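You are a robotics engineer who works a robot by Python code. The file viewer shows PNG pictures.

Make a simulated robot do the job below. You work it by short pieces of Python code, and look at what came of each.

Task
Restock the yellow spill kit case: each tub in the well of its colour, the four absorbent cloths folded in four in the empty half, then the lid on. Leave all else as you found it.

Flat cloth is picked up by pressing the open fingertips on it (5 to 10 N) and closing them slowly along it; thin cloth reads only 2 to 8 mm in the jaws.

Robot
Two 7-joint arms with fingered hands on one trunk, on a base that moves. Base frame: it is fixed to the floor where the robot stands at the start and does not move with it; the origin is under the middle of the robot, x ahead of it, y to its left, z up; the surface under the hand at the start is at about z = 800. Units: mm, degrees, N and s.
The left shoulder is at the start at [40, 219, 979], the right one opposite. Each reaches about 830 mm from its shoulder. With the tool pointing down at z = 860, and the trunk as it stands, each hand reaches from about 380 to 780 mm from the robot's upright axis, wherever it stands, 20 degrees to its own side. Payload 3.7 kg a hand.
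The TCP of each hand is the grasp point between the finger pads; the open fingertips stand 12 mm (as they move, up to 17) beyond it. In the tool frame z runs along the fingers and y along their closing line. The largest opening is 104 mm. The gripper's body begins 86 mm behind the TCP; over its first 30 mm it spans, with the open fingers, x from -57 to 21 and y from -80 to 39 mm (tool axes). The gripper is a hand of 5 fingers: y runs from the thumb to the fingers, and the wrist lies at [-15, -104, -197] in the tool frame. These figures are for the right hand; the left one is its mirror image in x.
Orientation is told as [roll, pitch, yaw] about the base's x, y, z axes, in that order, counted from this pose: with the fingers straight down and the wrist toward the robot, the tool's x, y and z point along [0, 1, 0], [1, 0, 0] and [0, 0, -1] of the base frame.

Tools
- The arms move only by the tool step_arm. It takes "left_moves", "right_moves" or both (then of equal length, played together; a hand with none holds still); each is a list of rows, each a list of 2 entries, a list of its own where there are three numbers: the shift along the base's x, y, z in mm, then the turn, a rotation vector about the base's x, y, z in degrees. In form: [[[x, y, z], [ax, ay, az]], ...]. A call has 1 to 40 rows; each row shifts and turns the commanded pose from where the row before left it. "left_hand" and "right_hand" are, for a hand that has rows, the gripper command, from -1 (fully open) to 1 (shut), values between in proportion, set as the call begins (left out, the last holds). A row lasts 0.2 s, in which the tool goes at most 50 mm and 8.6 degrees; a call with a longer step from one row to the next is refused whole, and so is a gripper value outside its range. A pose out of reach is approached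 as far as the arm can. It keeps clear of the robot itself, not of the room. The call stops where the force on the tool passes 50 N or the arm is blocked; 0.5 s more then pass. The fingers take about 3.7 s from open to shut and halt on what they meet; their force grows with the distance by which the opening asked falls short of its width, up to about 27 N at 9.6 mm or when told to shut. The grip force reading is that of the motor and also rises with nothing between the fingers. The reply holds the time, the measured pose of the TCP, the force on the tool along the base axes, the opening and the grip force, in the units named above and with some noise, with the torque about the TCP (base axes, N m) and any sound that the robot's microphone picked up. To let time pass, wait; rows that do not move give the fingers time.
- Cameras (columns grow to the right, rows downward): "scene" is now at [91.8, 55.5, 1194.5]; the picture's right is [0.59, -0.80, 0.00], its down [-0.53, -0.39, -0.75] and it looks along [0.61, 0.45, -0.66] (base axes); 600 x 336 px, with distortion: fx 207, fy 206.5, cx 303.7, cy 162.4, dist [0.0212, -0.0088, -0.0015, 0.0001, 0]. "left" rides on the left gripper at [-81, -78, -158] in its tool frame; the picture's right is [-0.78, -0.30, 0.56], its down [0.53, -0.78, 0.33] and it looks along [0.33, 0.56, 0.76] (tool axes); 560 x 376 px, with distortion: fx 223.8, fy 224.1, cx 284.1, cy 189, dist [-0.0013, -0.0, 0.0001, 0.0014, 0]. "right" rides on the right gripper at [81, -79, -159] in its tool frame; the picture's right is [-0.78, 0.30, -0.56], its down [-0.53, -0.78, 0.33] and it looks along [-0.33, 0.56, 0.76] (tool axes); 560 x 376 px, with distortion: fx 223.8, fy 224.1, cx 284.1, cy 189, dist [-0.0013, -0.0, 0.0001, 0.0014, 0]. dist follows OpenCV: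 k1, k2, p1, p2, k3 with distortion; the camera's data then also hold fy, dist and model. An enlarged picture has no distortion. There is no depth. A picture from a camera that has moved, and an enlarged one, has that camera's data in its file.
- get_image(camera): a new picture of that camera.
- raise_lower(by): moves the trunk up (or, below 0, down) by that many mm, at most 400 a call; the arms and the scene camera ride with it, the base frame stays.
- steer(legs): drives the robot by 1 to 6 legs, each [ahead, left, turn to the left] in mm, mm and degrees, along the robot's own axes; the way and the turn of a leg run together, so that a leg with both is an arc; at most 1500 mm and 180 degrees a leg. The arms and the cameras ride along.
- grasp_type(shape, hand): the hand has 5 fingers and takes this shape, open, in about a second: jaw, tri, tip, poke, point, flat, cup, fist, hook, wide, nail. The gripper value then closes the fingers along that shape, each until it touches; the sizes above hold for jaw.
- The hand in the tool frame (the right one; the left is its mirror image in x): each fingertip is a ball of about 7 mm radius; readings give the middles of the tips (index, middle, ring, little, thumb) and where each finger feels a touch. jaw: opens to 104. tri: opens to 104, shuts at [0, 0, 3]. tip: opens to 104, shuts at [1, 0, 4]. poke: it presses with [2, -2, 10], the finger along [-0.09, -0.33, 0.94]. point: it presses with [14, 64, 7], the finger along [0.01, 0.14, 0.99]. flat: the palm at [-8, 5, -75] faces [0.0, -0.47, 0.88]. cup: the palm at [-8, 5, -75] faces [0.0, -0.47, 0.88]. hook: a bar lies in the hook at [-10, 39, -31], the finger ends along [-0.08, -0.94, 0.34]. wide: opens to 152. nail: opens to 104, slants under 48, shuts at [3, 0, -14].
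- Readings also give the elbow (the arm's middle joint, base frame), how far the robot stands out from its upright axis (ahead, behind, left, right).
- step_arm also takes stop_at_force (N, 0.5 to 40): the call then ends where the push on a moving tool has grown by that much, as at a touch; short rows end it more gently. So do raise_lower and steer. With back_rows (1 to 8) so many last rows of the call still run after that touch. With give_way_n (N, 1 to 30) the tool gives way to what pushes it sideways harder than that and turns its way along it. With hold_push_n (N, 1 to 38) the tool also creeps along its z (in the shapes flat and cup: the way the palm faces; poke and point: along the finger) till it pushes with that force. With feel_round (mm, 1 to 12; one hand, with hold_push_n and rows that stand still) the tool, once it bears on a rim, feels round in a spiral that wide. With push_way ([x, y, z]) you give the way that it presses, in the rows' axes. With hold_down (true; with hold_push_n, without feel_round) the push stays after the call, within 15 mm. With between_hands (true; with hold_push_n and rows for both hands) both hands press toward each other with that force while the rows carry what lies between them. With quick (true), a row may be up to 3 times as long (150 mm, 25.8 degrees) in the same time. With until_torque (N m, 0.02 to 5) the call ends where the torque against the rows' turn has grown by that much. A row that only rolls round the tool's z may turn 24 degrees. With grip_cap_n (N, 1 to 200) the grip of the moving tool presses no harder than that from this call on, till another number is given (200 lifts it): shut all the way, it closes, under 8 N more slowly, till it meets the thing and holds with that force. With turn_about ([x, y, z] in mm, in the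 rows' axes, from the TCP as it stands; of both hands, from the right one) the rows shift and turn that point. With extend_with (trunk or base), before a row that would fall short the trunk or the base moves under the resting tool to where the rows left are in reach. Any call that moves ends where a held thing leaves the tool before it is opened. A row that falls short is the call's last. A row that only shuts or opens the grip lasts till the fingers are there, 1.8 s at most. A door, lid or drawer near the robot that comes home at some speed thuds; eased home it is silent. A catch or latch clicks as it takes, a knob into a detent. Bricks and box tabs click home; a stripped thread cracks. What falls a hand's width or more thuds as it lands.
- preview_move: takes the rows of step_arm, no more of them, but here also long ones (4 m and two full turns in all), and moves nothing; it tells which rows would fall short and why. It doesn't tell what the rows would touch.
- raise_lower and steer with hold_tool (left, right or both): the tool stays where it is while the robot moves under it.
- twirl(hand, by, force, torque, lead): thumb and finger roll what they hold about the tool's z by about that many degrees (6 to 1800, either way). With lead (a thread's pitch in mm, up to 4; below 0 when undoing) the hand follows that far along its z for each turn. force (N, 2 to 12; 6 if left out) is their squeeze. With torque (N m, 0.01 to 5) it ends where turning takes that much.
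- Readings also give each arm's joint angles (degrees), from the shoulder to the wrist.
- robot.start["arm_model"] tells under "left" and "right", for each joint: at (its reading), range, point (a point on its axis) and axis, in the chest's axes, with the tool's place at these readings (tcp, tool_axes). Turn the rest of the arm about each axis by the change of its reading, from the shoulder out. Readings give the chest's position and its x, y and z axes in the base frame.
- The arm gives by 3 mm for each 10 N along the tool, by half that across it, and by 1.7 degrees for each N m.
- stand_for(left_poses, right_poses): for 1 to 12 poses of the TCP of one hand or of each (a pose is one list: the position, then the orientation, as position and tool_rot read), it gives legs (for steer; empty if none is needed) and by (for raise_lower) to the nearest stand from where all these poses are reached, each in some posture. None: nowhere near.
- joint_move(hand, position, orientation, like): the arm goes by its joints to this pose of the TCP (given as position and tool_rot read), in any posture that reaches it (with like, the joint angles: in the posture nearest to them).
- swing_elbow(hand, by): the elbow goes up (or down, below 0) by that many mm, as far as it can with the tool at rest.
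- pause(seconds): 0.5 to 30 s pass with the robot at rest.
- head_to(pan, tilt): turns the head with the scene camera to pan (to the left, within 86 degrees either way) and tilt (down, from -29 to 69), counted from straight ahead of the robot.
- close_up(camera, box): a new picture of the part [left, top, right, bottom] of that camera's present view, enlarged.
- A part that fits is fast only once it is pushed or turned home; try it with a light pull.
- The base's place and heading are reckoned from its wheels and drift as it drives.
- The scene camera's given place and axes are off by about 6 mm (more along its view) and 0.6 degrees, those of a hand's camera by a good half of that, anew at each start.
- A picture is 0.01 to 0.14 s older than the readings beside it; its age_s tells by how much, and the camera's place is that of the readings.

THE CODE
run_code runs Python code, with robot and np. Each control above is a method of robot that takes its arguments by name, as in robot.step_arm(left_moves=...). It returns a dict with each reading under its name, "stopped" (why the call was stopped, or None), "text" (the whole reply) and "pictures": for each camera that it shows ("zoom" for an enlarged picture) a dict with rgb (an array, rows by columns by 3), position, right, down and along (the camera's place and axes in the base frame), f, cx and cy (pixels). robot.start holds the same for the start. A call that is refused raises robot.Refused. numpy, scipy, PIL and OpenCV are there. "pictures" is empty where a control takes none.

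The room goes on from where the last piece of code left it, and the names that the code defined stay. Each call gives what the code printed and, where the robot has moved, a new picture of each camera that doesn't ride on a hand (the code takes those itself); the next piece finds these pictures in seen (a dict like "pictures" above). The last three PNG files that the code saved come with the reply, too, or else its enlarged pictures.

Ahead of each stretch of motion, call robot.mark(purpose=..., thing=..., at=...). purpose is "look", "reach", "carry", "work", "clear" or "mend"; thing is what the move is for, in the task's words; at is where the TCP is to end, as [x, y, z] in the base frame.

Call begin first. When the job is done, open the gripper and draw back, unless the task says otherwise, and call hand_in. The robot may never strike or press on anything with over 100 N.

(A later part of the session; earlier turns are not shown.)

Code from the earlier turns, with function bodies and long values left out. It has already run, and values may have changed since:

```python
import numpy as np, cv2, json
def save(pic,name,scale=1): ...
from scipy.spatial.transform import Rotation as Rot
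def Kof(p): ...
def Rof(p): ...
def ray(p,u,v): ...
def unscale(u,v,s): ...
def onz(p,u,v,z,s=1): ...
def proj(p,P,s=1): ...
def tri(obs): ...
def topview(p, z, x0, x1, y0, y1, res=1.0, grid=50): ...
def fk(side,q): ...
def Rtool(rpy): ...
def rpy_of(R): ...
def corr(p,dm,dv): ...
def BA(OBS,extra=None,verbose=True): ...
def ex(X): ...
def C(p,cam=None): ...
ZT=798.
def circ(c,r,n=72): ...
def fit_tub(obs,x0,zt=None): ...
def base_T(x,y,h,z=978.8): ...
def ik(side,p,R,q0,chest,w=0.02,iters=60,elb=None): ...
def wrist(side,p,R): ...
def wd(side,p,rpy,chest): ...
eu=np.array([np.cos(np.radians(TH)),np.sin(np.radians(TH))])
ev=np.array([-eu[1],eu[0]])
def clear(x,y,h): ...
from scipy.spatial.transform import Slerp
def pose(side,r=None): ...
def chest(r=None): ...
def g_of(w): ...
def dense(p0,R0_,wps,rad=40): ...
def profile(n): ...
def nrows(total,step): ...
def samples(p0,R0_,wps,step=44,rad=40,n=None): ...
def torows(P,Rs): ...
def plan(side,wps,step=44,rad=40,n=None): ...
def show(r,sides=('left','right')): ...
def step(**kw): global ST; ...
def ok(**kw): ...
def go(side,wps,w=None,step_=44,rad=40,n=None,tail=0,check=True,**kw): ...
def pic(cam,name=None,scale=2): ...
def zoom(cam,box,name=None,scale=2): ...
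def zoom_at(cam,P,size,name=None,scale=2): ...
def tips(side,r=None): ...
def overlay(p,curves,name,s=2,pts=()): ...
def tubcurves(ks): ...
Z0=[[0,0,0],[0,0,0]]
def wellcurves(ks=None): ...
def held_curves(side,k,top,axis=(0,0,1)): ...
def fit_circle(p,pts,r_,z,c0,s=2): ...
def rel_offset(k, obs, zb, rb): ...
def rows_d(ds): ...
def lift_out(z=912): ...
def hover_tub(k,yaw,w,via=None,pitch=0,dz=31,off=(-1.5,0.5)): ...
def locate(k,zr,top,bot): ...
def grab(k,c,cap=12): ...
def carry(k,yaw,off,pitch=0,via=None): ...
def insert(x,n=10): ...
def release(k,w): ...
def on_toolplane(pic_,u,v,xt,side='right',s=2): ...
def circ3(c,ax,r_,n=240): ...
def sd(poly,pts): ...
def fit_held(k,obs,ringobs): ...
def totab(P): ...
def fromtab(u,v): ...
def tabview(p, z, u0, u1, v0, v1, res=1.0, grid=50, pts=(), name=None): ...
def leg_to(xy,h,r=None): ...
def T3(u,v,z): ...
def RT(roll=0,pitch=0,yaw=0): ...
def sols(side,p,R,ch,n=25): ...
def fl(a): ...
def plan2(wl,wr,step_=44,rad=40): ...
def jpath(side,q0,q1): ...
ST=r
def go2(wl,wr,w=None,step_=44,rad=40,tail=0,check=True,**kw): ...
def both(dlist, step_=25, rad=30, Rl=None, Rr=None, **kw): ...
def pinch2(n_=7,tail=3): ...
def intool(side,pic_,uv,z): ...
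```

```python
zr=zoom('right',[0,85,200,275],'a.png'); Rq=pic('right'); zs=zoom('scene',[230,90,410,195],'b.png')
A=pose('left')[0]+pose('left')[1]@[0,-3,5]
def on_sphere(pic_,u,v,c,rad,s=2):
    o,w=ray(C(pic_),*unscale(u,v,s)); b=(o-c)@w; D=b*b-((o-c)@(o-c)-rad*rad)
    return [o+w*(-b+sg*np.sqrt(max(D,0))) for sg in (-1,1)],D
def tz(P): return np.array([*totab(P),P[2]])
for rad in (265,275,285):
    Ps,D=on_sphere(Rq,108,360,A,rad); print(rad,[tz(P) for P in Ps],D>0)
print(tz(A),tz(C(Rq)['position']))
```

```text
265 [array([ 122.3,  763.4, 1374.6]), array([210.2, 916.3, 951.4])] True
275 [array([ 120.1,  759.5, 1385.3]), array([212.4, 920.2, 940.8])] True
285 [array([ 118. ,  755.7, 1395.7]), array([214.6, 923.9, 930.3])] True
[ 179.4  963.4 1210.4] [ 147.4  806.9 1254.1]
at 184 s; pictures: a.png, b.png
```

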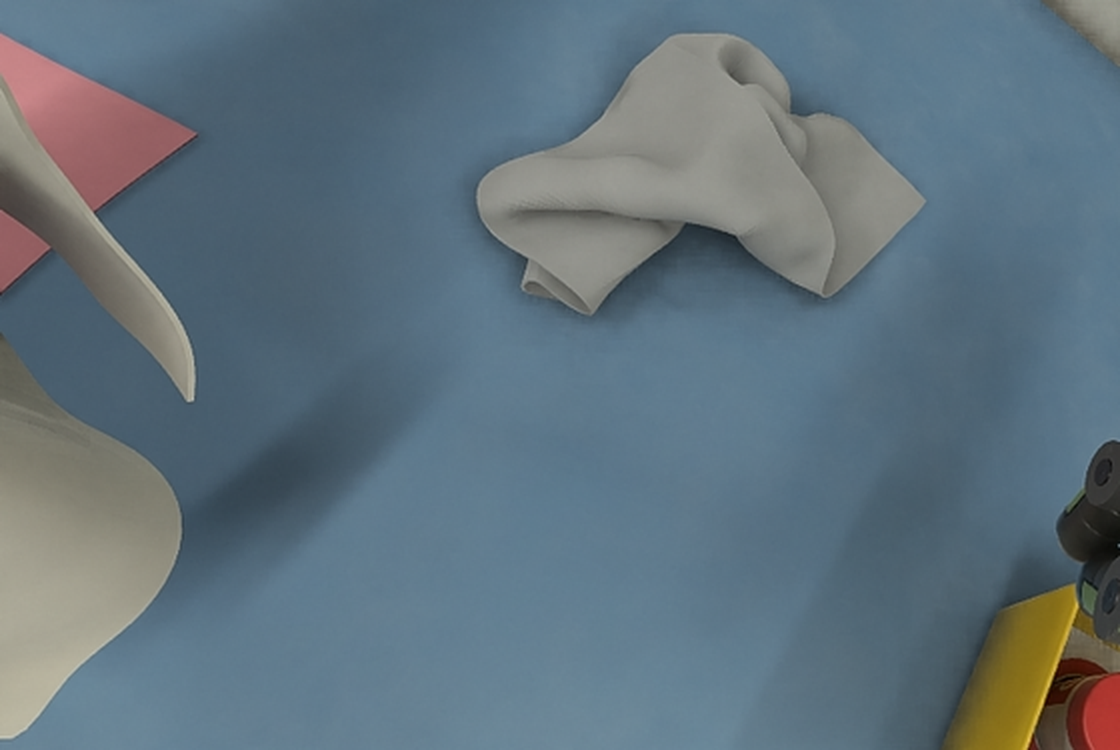

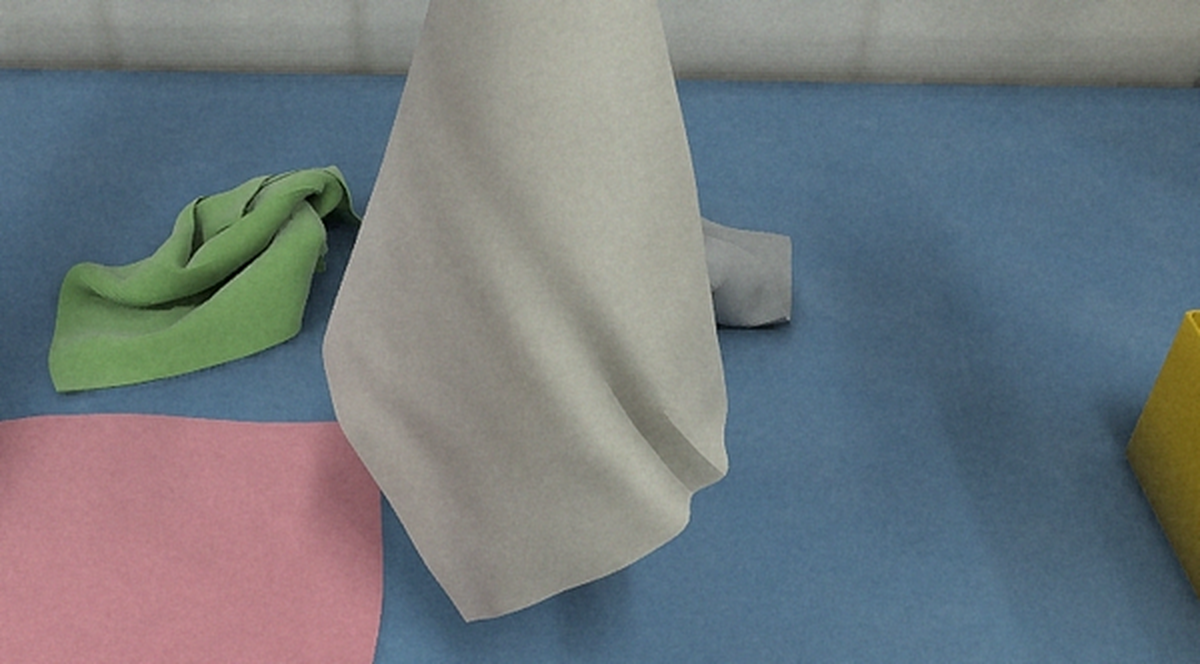

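```python
Rtab=np.array([[*eu,0],[*ev,0],[0,0,1]]).T   # table axes -> base
def Rside(h,e,side='right'):
    h,e=np.radians([h,e]); z=np.array([np.cos(h)*np.cos(e),np.sin(h)*np.cos(e),-np.sin(e)])
    y=np.array([np.sin(h),-np.cos(h),0])*(1 if side=='right' else -1)
    return Rtab@np.array([np.cross(y,z),y,z]).T
Rg=Rside(62,18); G=T3(219,939,956); print(rpy_of(Rg))
robot.mark(purpose="mend",thing="white absorbent cloth: second corner",at=fl(G))
wps=[(G-100*Rg[:,2],Rg)]
a=dict(right_moves=plan('right',wps+[(G,Rg)],30)); print(robot.preview_move(**a)['text'])
r=go('right',wps,w=36,step_=36)
zr=zoom_at('right',G,260,'a.png'); Rq2=pic('right','b.png'); zs=zoom('scene',[230,90,410,195],'c.png')
```

```text
[ 72.    0.  -38.8]
every row is in reach
right fingertips at the last pose, as now bent (base frame): [[625.0, 842.0, 963.0], [622.0, 837.0, 946.0], [573.0, 791.0, 951.0], [566.0, 784.0, 941.0], [616.0, 843.0, 955.0]]
t 187.8 stopped: None
  right [559.3, 763.4, 986.2] [71.9, -0.5, -38.8] F [0.6, 0.1, 0.8] w 35.1 gf 0.0 elb [169.0, 457.9, 995.1] q [61.0, 63.9, -63.2, 131.7, 19.3, -46.7, 142.2]
   ["right joints allow a turn about the tool's z of: [150.0, -360.0]"]
at 188 s; pictures: scene, a.png, b.png, c.png
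```

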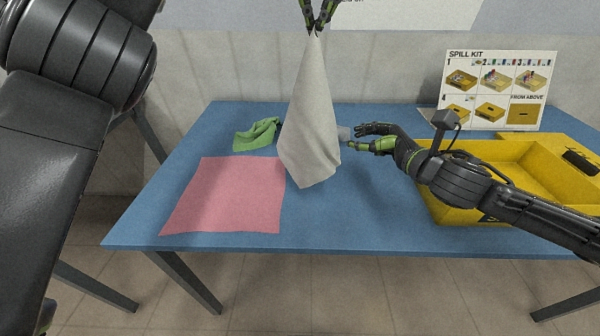

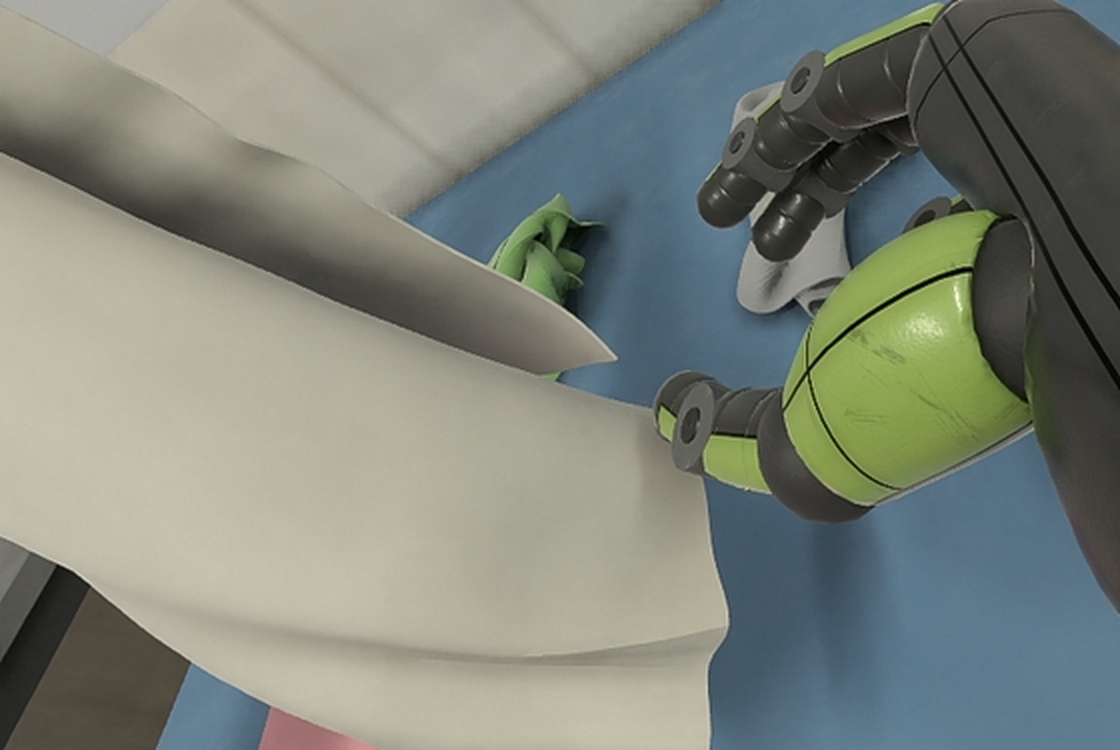

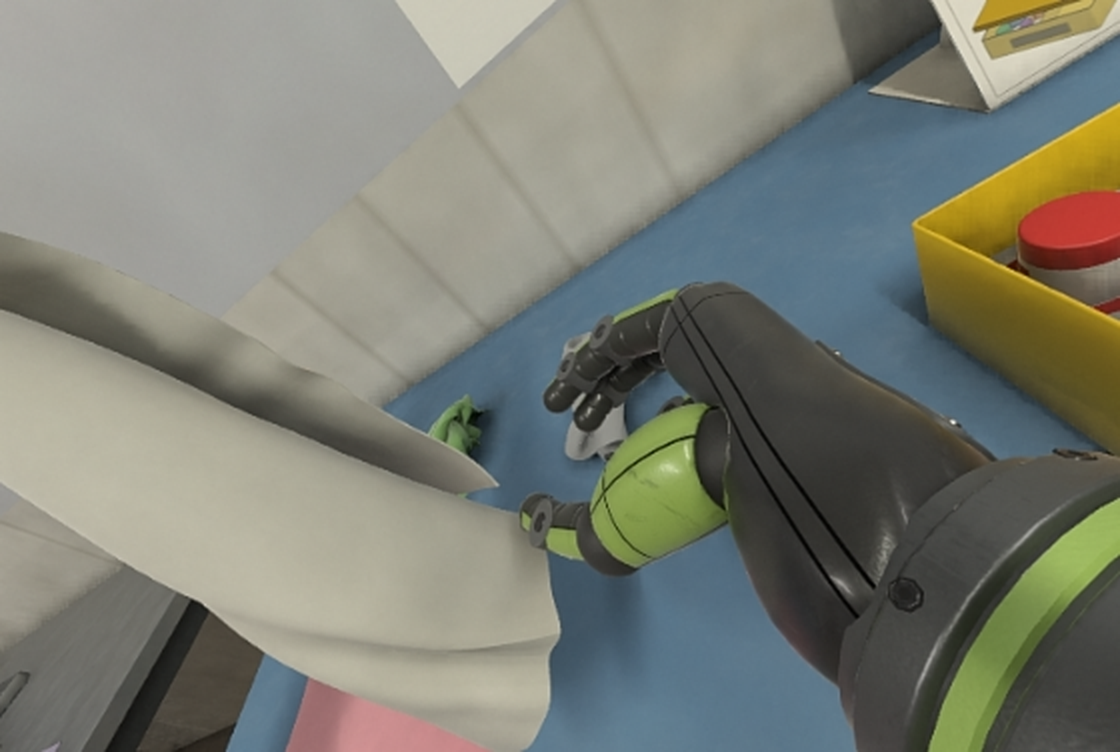

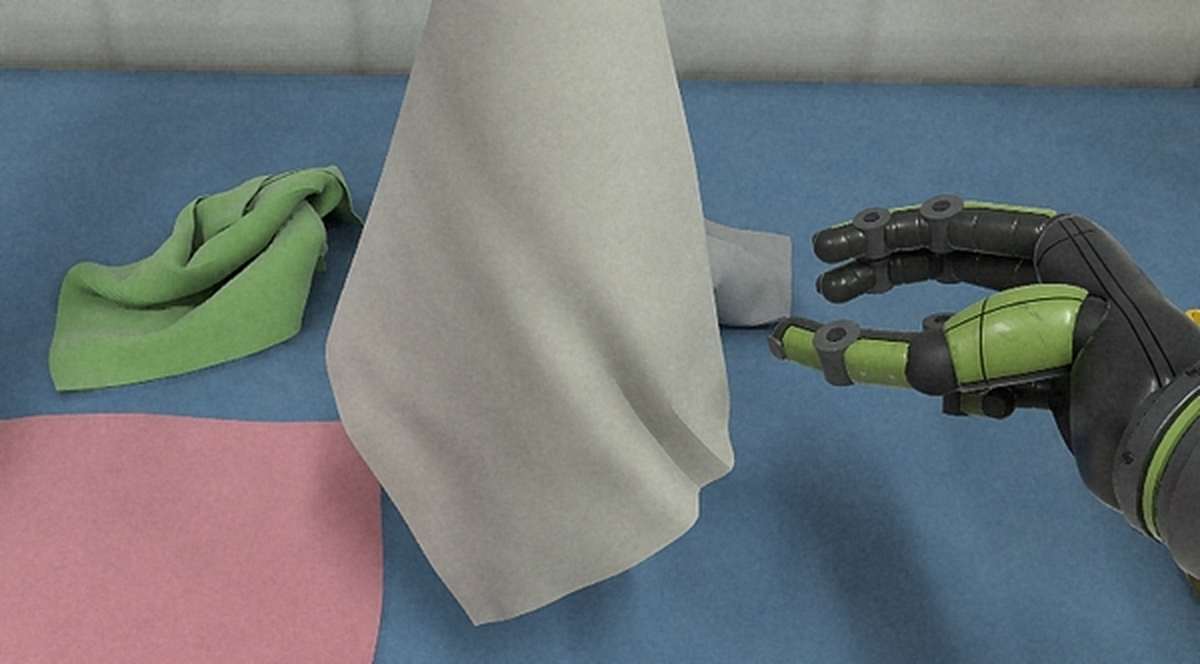

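```python
X,e=tri([(C(Rq),108,360,2),(C(zr),617,358,2)]); print(tz(X),e,np.linalg.norm(X-A))
p,R=pose('right'); print('in tool',R.T@(X-p))
for (u,v),d in [((575,315),28),((490,268),70),((405,218),105)]:
    Ps,D=on_sphere(zr,u,v,A,np.linalg.norm(X-A)-d); print(d,[tz(P) for P in Ps])
ts=np.arange(0,101,20)
cur=[np.array([X,A])]
overlay(zr,cur,'a.png',pts=[G+27*Rg[:,1],G-27*Rg[:,1],X]);
```

```text
[208.5 912.5 960.6] [0.6, 0.6] 256.63998542552935
in tool [-3.5  2.9 71.8]
28 [array([  70.9,  800.6, 1091.9]), array([198.5, 900.6, 991.4])]
70 [array([ 154.7,  869.5, 1045.3]), array([ 154.7,  869.5, 1045.3])]
105 [array([ 172.9,  886.9, 1054.7]), array([ 172.9,  886.9, 1054.7])]
at 188 s; pictures: a.png
```

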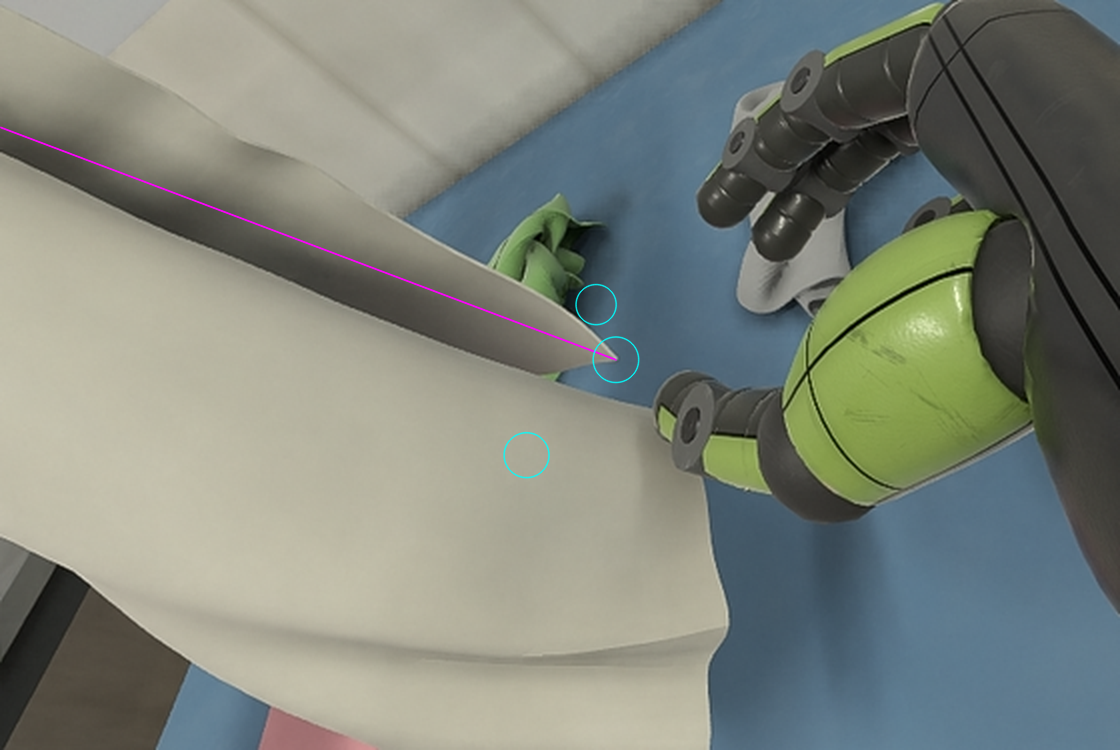

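```python
p,R=pose('right')
r=go('right',[(p+R@[12,14,45],None),(p+R@[12,14,90],None)],step_=12,rad=20,tail=2)
zr=zoom_at('right',pose('right')[0],160,'a.png'); zs=zoom_at('scene',pose('right')[0],200,'b.png'); pic('left','c.png');
```

```text
t 190.4 stopped: None
  right [626.2, 824.1, 969.8] [71.7, -0.4, -38.8] F [-0.3, 0.1, 0.6] w 35.1 gf 0.1 elb [253.0, 508.0, 962.1] q [63.2, 45.3, -66.4, 118.9, 14.3, -51.9, 140.2]
   ["right joints allow a turn about the tool's z of: [90.0, -360.0]"]
at 192 s; pictures: scene, a.png, b.png, c.png
```

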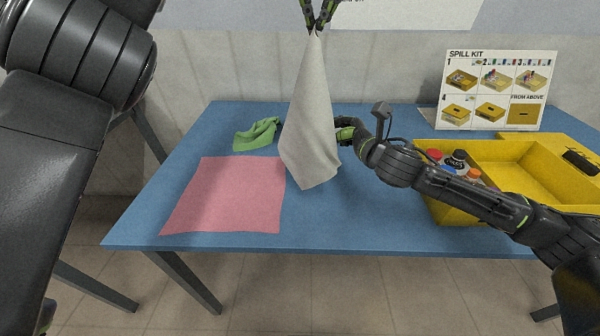

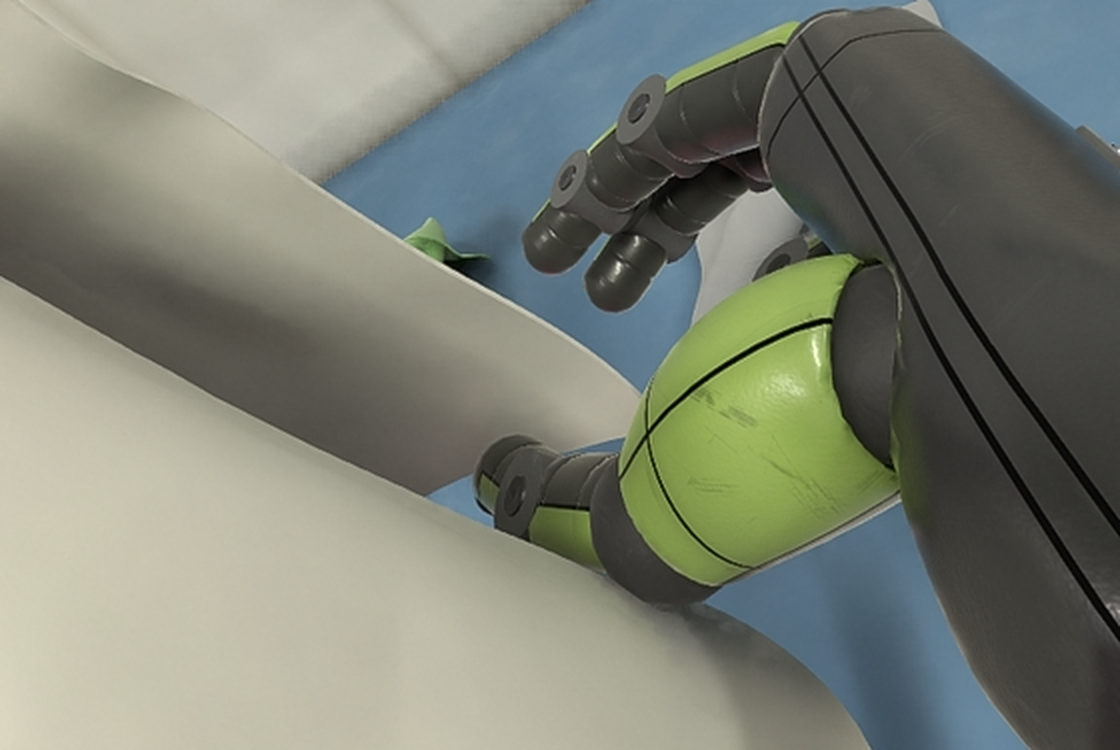

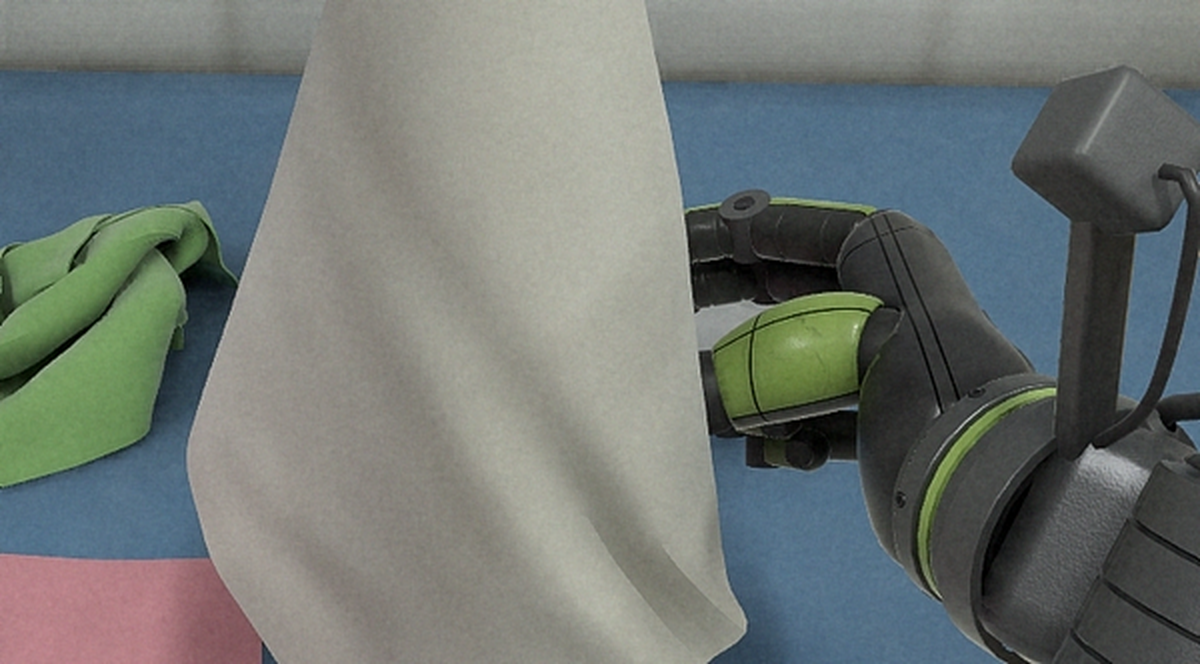

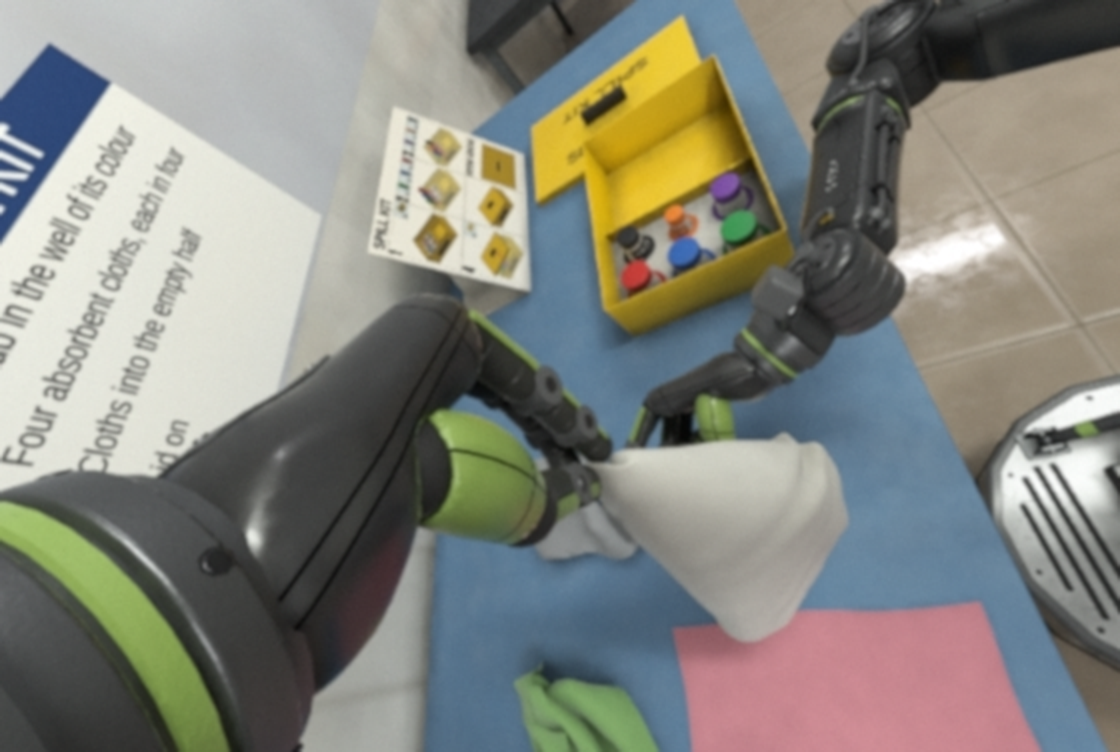

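```python
p,R=pose('right')
X2,e=tri([(C(Rq),108,360,2),(C(Rq2),498,486,2),(C(zr),672,424,2)]); print(R.T@(X2-p),e,R.T@(X-p),proj(C(zr),X,2))
def on_tool_y(pic_,u,v,yt,side='right',s=2):
    p,R=pose(side); o,w=ray(C(pic_),*unscale(u,v,s)); ol=R.T@(o-p); wl=R.T@w; return ol+wl*(yt-ol[1])/wl[1]
for yt in (-8,0,8): print(yt,[on_tool_y(zr,u,v,yt) for u,v in [(640,392),(560,328),(450,270),(625,437),(430,495)]])
```

```text
[-13.8 -10.6 -21.4] [1.9, 1.8, 3.0] [-15.6 -11.  -18.1] [[658.3 445.2]]
-8 [array([ -2.6,  -8. , -27.1]), array([ 19.5,  -8. , -31.6]), array([ 40.8,  -8. , -28.5]), array([-14.8,  -8. ,  -7. ]), array([-20.5,  -8. ,  95.9])]
0 [array([-12.1,   0. , -12. ]), array([ 12.4,   0. , -17.1]), array([ 36.2,  -0. , -13.6]), array([-25.7,   0. ,  10.4]), array([-32.1,   0. , 125. ])]
8 [array([-21.7,   8. ,   3.1]), array([ 5.4,  8. , -2.5]), array([31.6,  8. ,  1.4]), array([-36.6,   8. ,  27.7]), array([-43.6,   8. , 154. ])]
at 192 s; pictures: none, as the robot has not moved
```

```python
r=step(right_moves=[Z0],right_hand=1); print(r['right_fingertips'])
zr=zoom_at('right',pose('right')[0],120,'a.png')
```

```text
t 194.4 stopped: None
  right [626.1, 824.1, 969.9] [71.7, -0.4, -38.8] F [0.5, 0.0, 0.8] w 0.0 gf 26.5 elb [253.0, 508.0, 962.1] q [63.1, 45.4, -66.3, 118.9, 14.3, -51.9, 140.2]
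   ["right joints allow a turn about the tool's z of: [90.0, -360.0]"]
[[9.9, 2.8, 3.7], [-7.4, 2.6, 4.7], [-25.6, -7.2, -60.0], [-36.3, -8.0, -66.3], [1.0, -10.6, 3.2]]
at 195 s; pictures: scene, a.png
```

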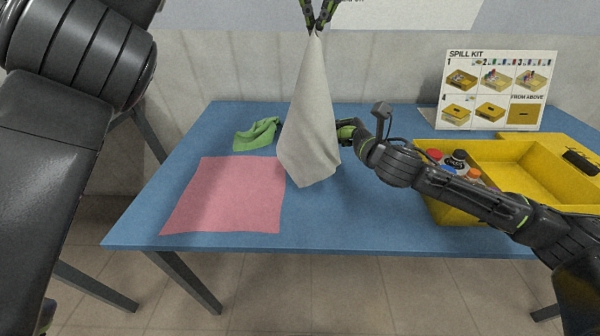

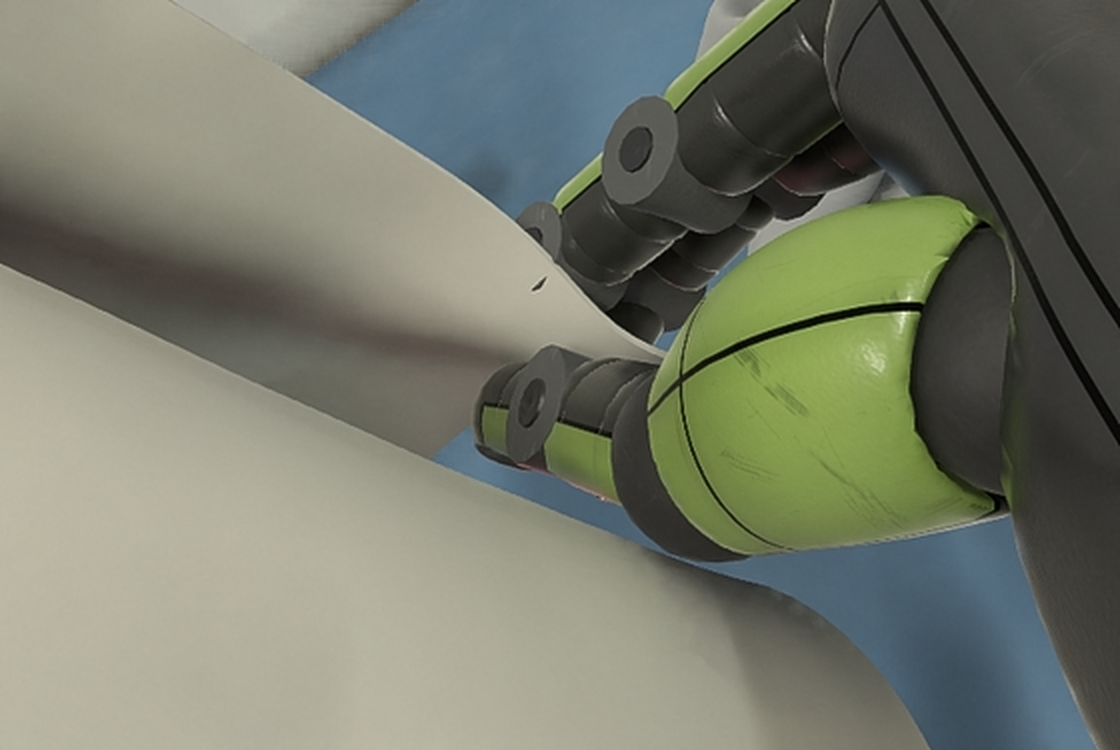

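```python
robot.mark(purpose="mend",thing="white absorbent cloth: spread it",at=fl(T3(200,752,1120)))
pl,RL=pose('left'); pr,RR=pose('right'); print(np.linalg.norm(pl-pr))
def arc_rows(pl1,RL1,d1,RR1,dist,n,zhold=0.55):
    pl,RL=pose('left'); pr,RR=pose('right'); d0=(pr-pl); L0=np.linalg.norm(d0); d0/=L0; d1=np.array(d1)/np.linalg.norm(d1)
    s=profile(n); ang=np.arccos(d0@d1); D=(np.sin((1-s)*ang)[:,None]*d0+np.sin(s*ang)[:,None]*d1)/np.sin(ang)
    Ls=L0+(dist-L0)*s-14*np.sin(np.pi*s)
    PL=pl+(pl1-pl)*s[:,None]; sz=np.clip((s-zhold)/(1-zhold),0,1); PL[:,2]=pl[2]+(pl1[2]-pl[2])*(sz*sz*(3-2*sz)*0.6+0.4*s)
    PR=PL+D*Ls[:,None]
    f=lambda a,b:Slerp([0,1],Rot.from_matrix([a,b]))(np.clip(s,0,1))
    return dict(left_moves=torows(PL,f(RL,RL1)),right_moves=torows(PR,f(RR,RR1)))
a=arc_rows(T3(200,990,1120),RT(0,0,-105),Rtab@[0,-1,0],RT(5,0,0),236,20)
print(robot.preview_move(**a)['text'])
```

```text
252.48471240849426
left hand would fall short: row 11 (row 11: joint 4 at its end (1 is at the shoulder); short by 3.0 mm and 2.0 degrees; another posture of the arm reaches the last pose; with extend_with the robot looks for a place from which the rows are in reach)
left fingertips at the last pose, as now bent (base frame): [[601.0, 894.0, 1117.0], [615.0, 885.0, 1117.0], [634.0, 885.0, 1186.0], [646.0, 882.0, 1192.0], [616.0, 900.0, 1118.0]]
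right fingertips at the last pose, as now bent (base frame): [[571.0, 669.0, 1117.0], [567.0, 652.0, 1114.0], [553.0, 632.0, 1182.0], [551.0, 620.0, 1187.0], [556.0, 663.0, 1116.0]]
at 195 s; pictures: scene
```

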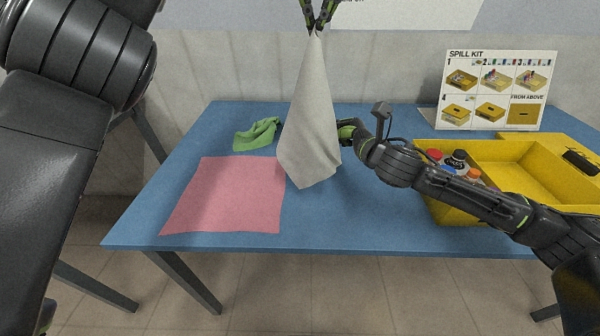

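```python
a=arc_rows(T3(150,1000,1120),RT(0,0,-105),Rtab@[0,-1,0],RT(5,0,0),238,20,zhold=0.4)
assert ok(**a)
r=step(**a); print(r['left_fingertips'],r['right_fingertips'])
S=pic('scene','a.png'); pic('left','b.png'); pic('right','c.png');
```

```text
t 201.0 stopped: None
  left [562.2, 910.6, 1121.3] [-0.1, -0.3, -115.5] F [-0.4, -0.3, 0.1] w 0.0 gf 27.3 elb [462.9, 1183.2, 1150.1] q [104.4, 12.1, -58.7, 54.7, 114.8, -103.4, -46.9]
  right [518.2, 676.7, 1120.3] [5.2, 0.0, -10.8] F [0.5, 0.5, 0.1] w 0.0 gf 26.6 elb [230.0, 493.0, 1158.0] q [114.9, 50.4, -73.4, 99.8, 85.9, -95.5, 51.7]
   ["left joints allow a turn about the tool's z of: [20.0, -180.0]", "right joints allow a turn about the tool's z of: [110.0, -110.0]"]
[[-9.2, 0.3, 4.2], [8.7, 3.8, 3.6], [24.7, -5.0, -64.3], [37.0, -5.4, -70.9], [2.4, -8.5, 3.8]] [[10.2, 2.2, 5.0], [-8.1, 2.0, 5.3], [-24.7, -4.6, -65.3], [-37.2, -6.0, -70.0], [0.6, -10.5, 3.5]]
at 202 s; pictures: scene, a.png, b.png, c.png
```

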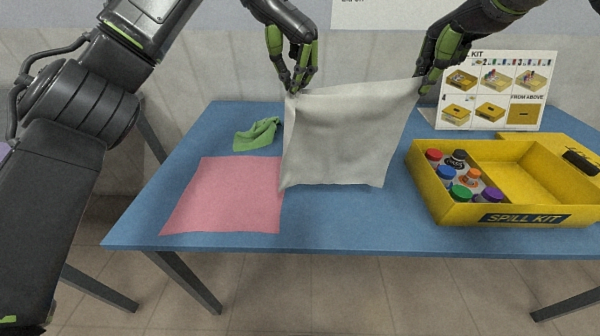

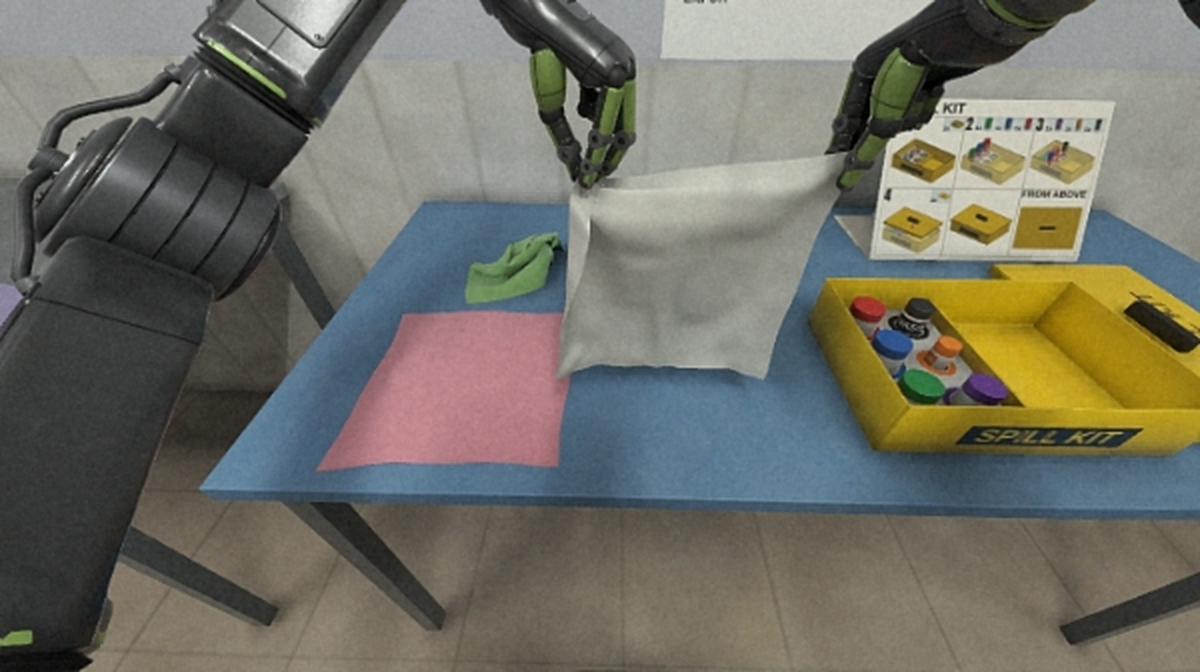

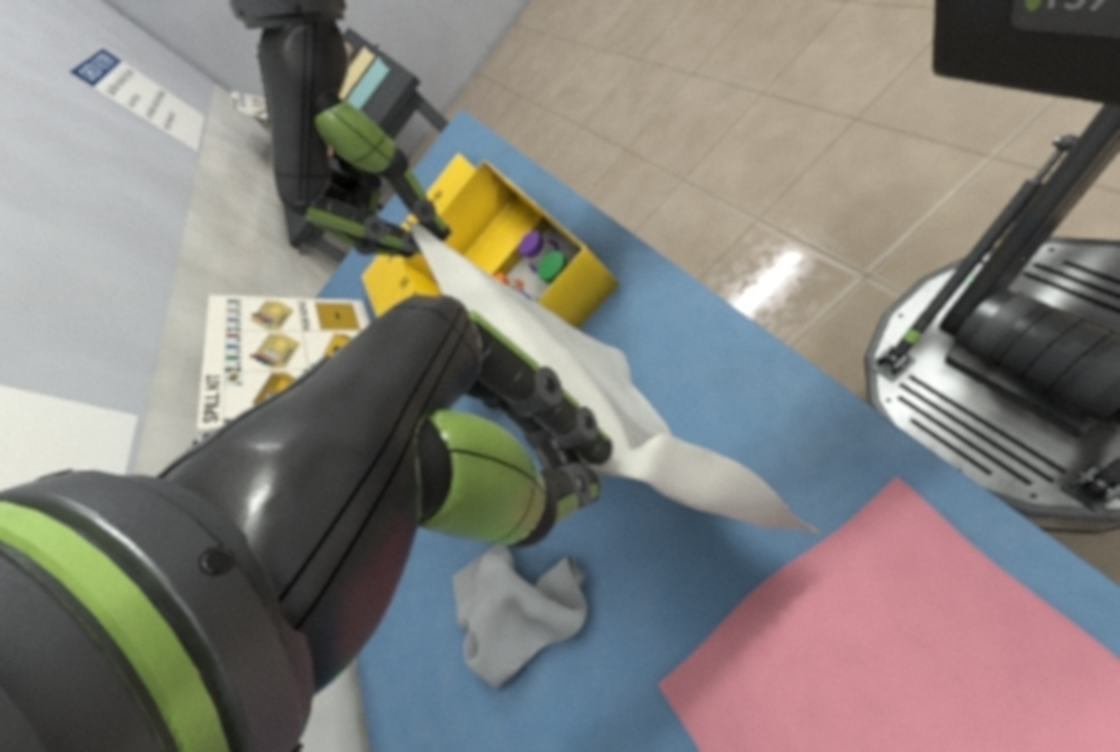

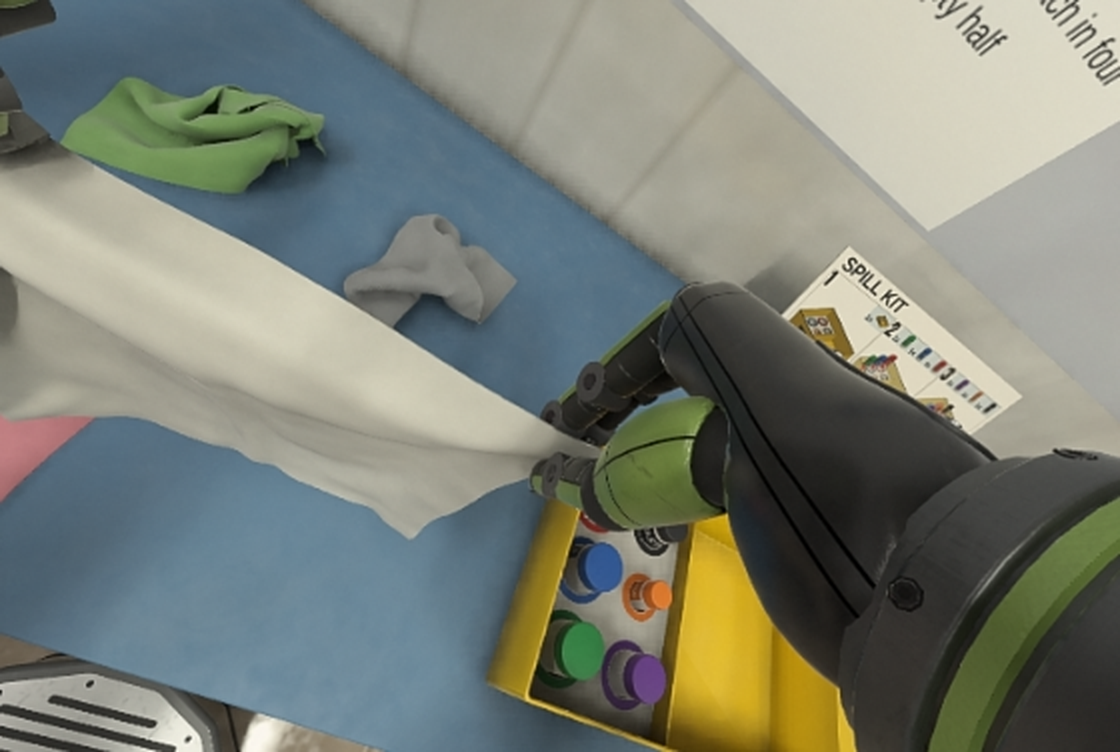

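```python
S=pic('scene'); Lp=pic('left'); Rp=pic('right')
for nm,o in dict(B=[(C(S),557,378,2),(C(Lp),818,532,2)],Cc=[(C(S),765,378,2),(C(Rp),412,538,2)]).items():
    X,e=tri(o); print(nm,tz(X),e)
def lay_wps(v,Rm,pts): return [(T3(u,v,z),Rm) for u,z in pts]
pts=[(70,1105),(78,1075),(255,925)]
a=plan2(lay_wps(968,RT(0,0,-105),pts),lay_wps(725,RT(0,0,0),pts),step_=18,rad=20)
print(len(a['left_moves']),robot.preview_move(**a)['text'])
```

```text
B [ 110.8 1042.6  871.8] [2.0, 2.0]
Cc [143.  765.  843.1] [1.9, 1.9]
21 every row is in reach
left fingertips at the last pose, as now bent (base frame): [[651.0, 864.0, 920.0], [665.0, 853.0, 920.0], [684.0, 853.0, 989.0], [695.0, 850.0, 995.0], [666.0, 867.0, 921.0]]
right fingertips at the last pose, as now bent (base frame): [[619.0, 631.0, 921.0], [615.0, 613.0, 920.0], [605.0, 598.0, 990.0], [602.0, 586.0, 995.0], [604.0, 624.0, 921.0]]
at 203 s; pictures: scene
```

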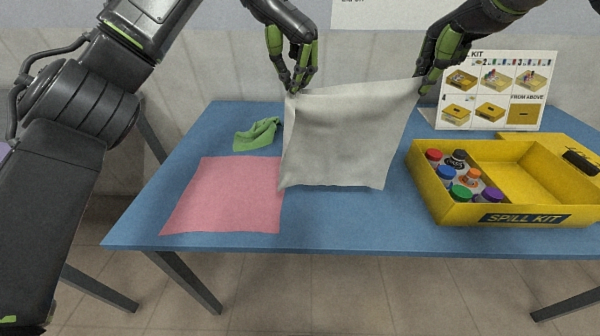

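```python
robot.mark(purpose="work",thing="white absorbent cloth: first fold",at=fl(T3(90,725,822)))
a=plan2(lay_wps(966,RT(0,0,-105),[(70,1092),(78,1064),(255,918)]),lay_wps(723,RT(0,0,0),pts),step_=18,rad=20)
r=step(**a)
S=pic('scene'); zw=zoom('scene',[250,110,450,250],'a.png'); tabview(C(zw),ZT+2,0,300,670,1050,0.4,25,name='b.png'); pic('right','c.png');
```

```text
t 207.8 stopped: None
  left [660.7, 856.9, 916.9] [0.3, -0.1, -116.1] F [-0.6, -0.8, 0.2] w 0.0 gf 27.0 elb [454.0, 1074.0, 1085.1] q [92.6, -7.4, -65.8, 12.8, 104.4, -93.7, -83.1]
  right [614.8, 618.9, 924.3] [-0.2, -0.1, -10.9] F [0.6, 0.5, 0.3] w 0.0 gf 26.9 elb [252.1, 487.9, 1076.9] q [93.3, 50.6, -83.5, 93.0, 66.4, -72.1, 45.6]
   ["left joints allow a turn about the tool's z of: [0.0, 0.0]", "right joints allow a turn about the tool's z of: [120.0, -100.0]"]
at 208 s; pictures: scene, a.png, b.png, c.png
```

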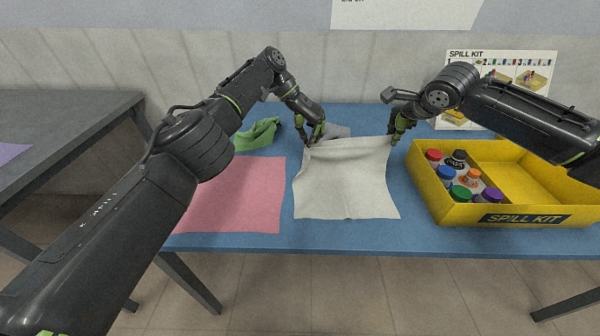

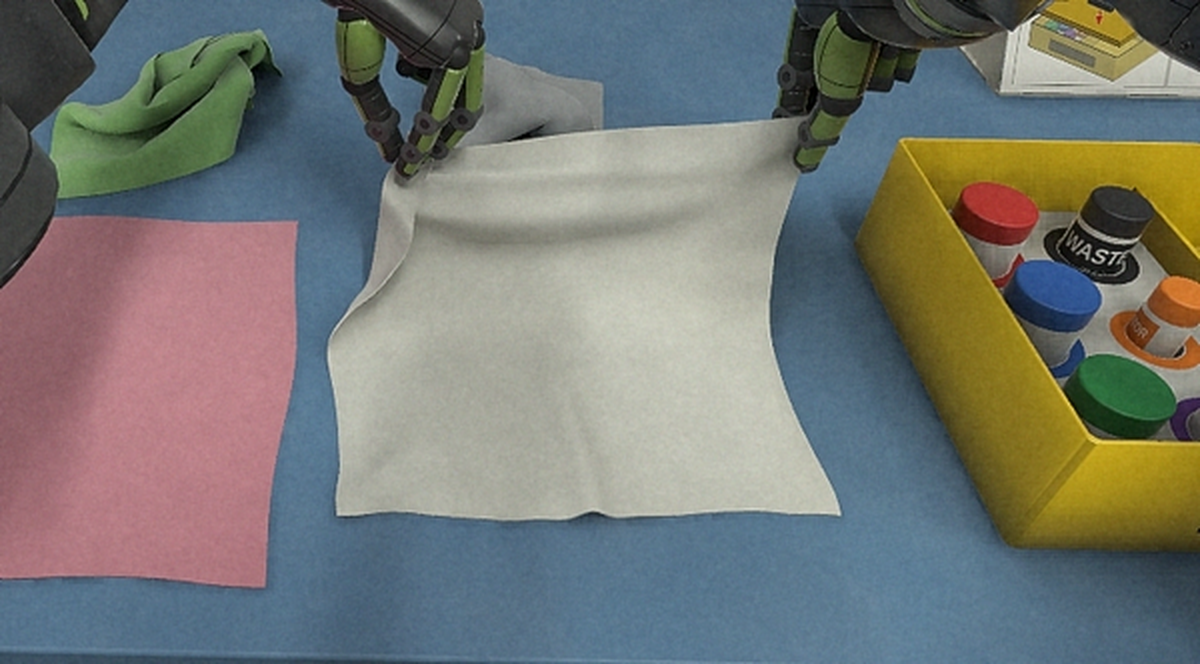

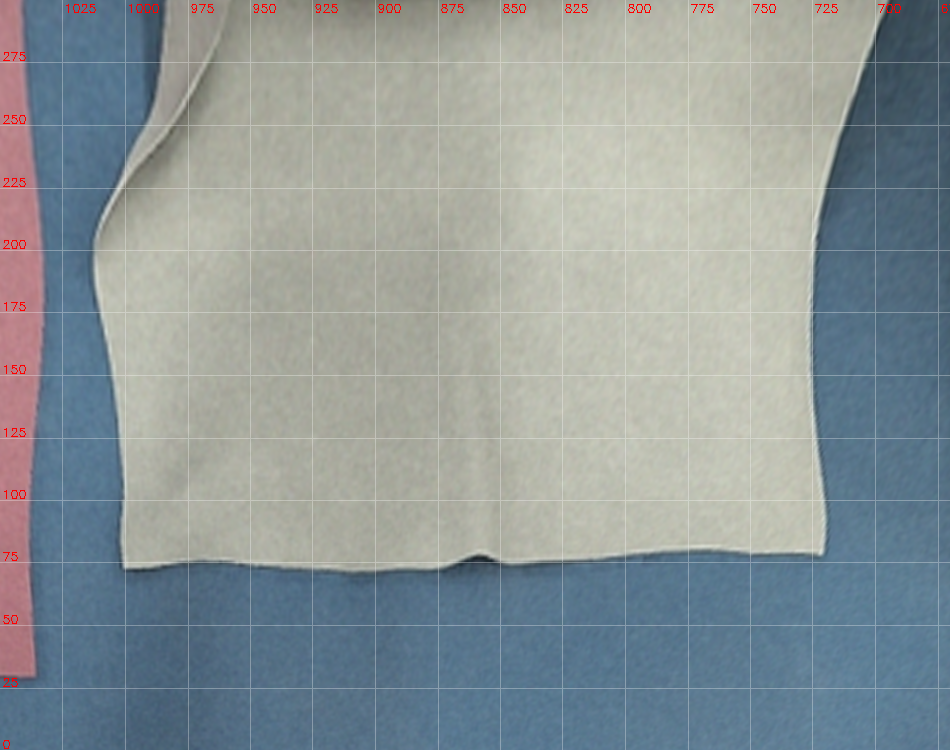

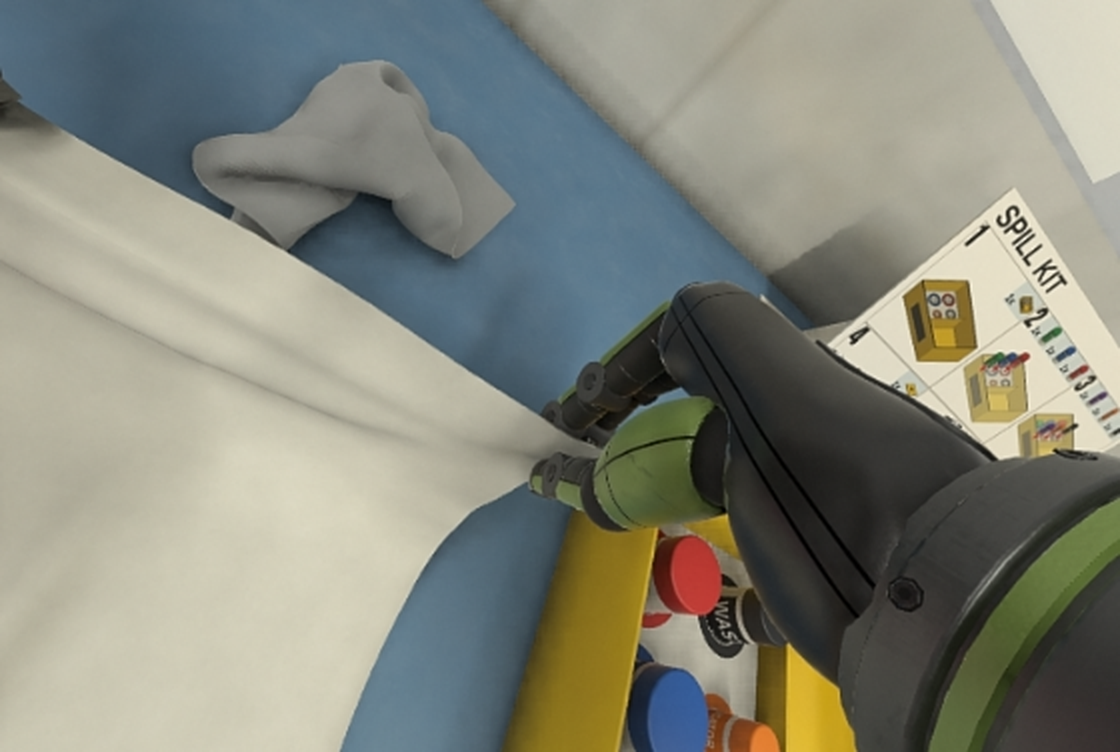

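```python
wl=[(T3(185,972,900),RT(0,0,-115)),(T3(118,978,848),RT(0,0,-138)),(T3(92,979,821),RT(0,0,-148))]
wr=[(T3(190,728,905),RT(0,-4,0)),(T3(126,734,850),RT(0,-12,0)),(T3(100,735,820),RT(0,-16,0))]
a=plan2(wl,wr,step_=18,rad=40)
pv=robot.preview_move(**a)['text']; print(len(a['left_moves']),pv)
```

```text
17 every row is in reach
left fingertips at the last pose, as now bent (base frame): [[496.0, 910.0, 817.0], [500.0, 893.0, 817.0], [513.0, 880.0, 886.0], [519.0, 869.0, 892.0], [510.0, 902.0, 818.0]]
right fingertips at the last pose, as now bent (base frame): [[468.0, 669.0, 817.0], [465.0, 651.0, 816.0], [437.0, 639.0, 881.0], [432.0, 628.0, 886.0], [455.0, 663.0, 813.0]]
at 208 s; pictures: scene
```

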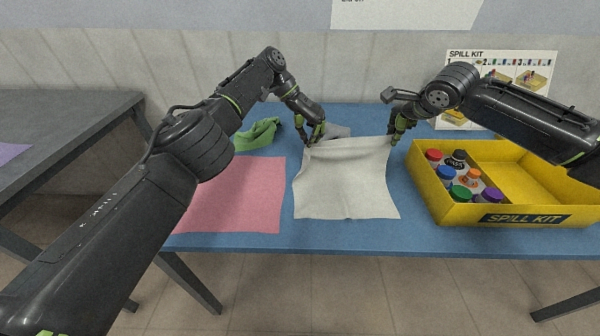

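```python
r=step(**a); print(r['left_fingertips'],r['right_fingertips'])
zw=zoom('scene',[250,130,450,260],'a.png'); zoom_at('left',pose('left')[0],300,'b.png'); zoom_at('right',pose('right')[0],300,'c.png');
```

```text
t 211.6 stopped: None
  left [500.3, 901.7, 821.8] [0.0, 0.2, -158.8] F [-0.2, -0.3, 0.4] w 0.0 gf 26.8 elb [469.1, 1187.9, 1000.1] q [77.6, 13.7, -77.6, 72.3, 112.5, -95.2, -88.6]
  right [463.7, 660.4, 820.7] [0.4, -15.8, -10.5] F [0.3, 0.5, 0.3] w 0.0 gf 27.4 elb [132.1, 444.2, 1030.0] q [73.0, 73.2, -91.6, 138.5, 20.4, -66.6, 82.5]
   ["left joints allow a turn about the tool's z of: [90.0, -240.0]", "right joints allow a turn about the tool's z of: [90.0, -250.0]"]
[[-9.0, 1.0, 2.9], [8.7, 3.8, 3.6], [24.7, -5.0, -64.3], [37.0, -5.4, -70.9], [4.7, -9.3, 2.9]] [[10.2, 2.2, 5.0], [-8.1, 2.0, 5.3], [-24.7, -4.6, -65.3], [-37.2, -6.0, -70.0], [0.6, -10.5, 3.5]]
at 212 s; pictures: scene, a.png, b.png, c.png
```

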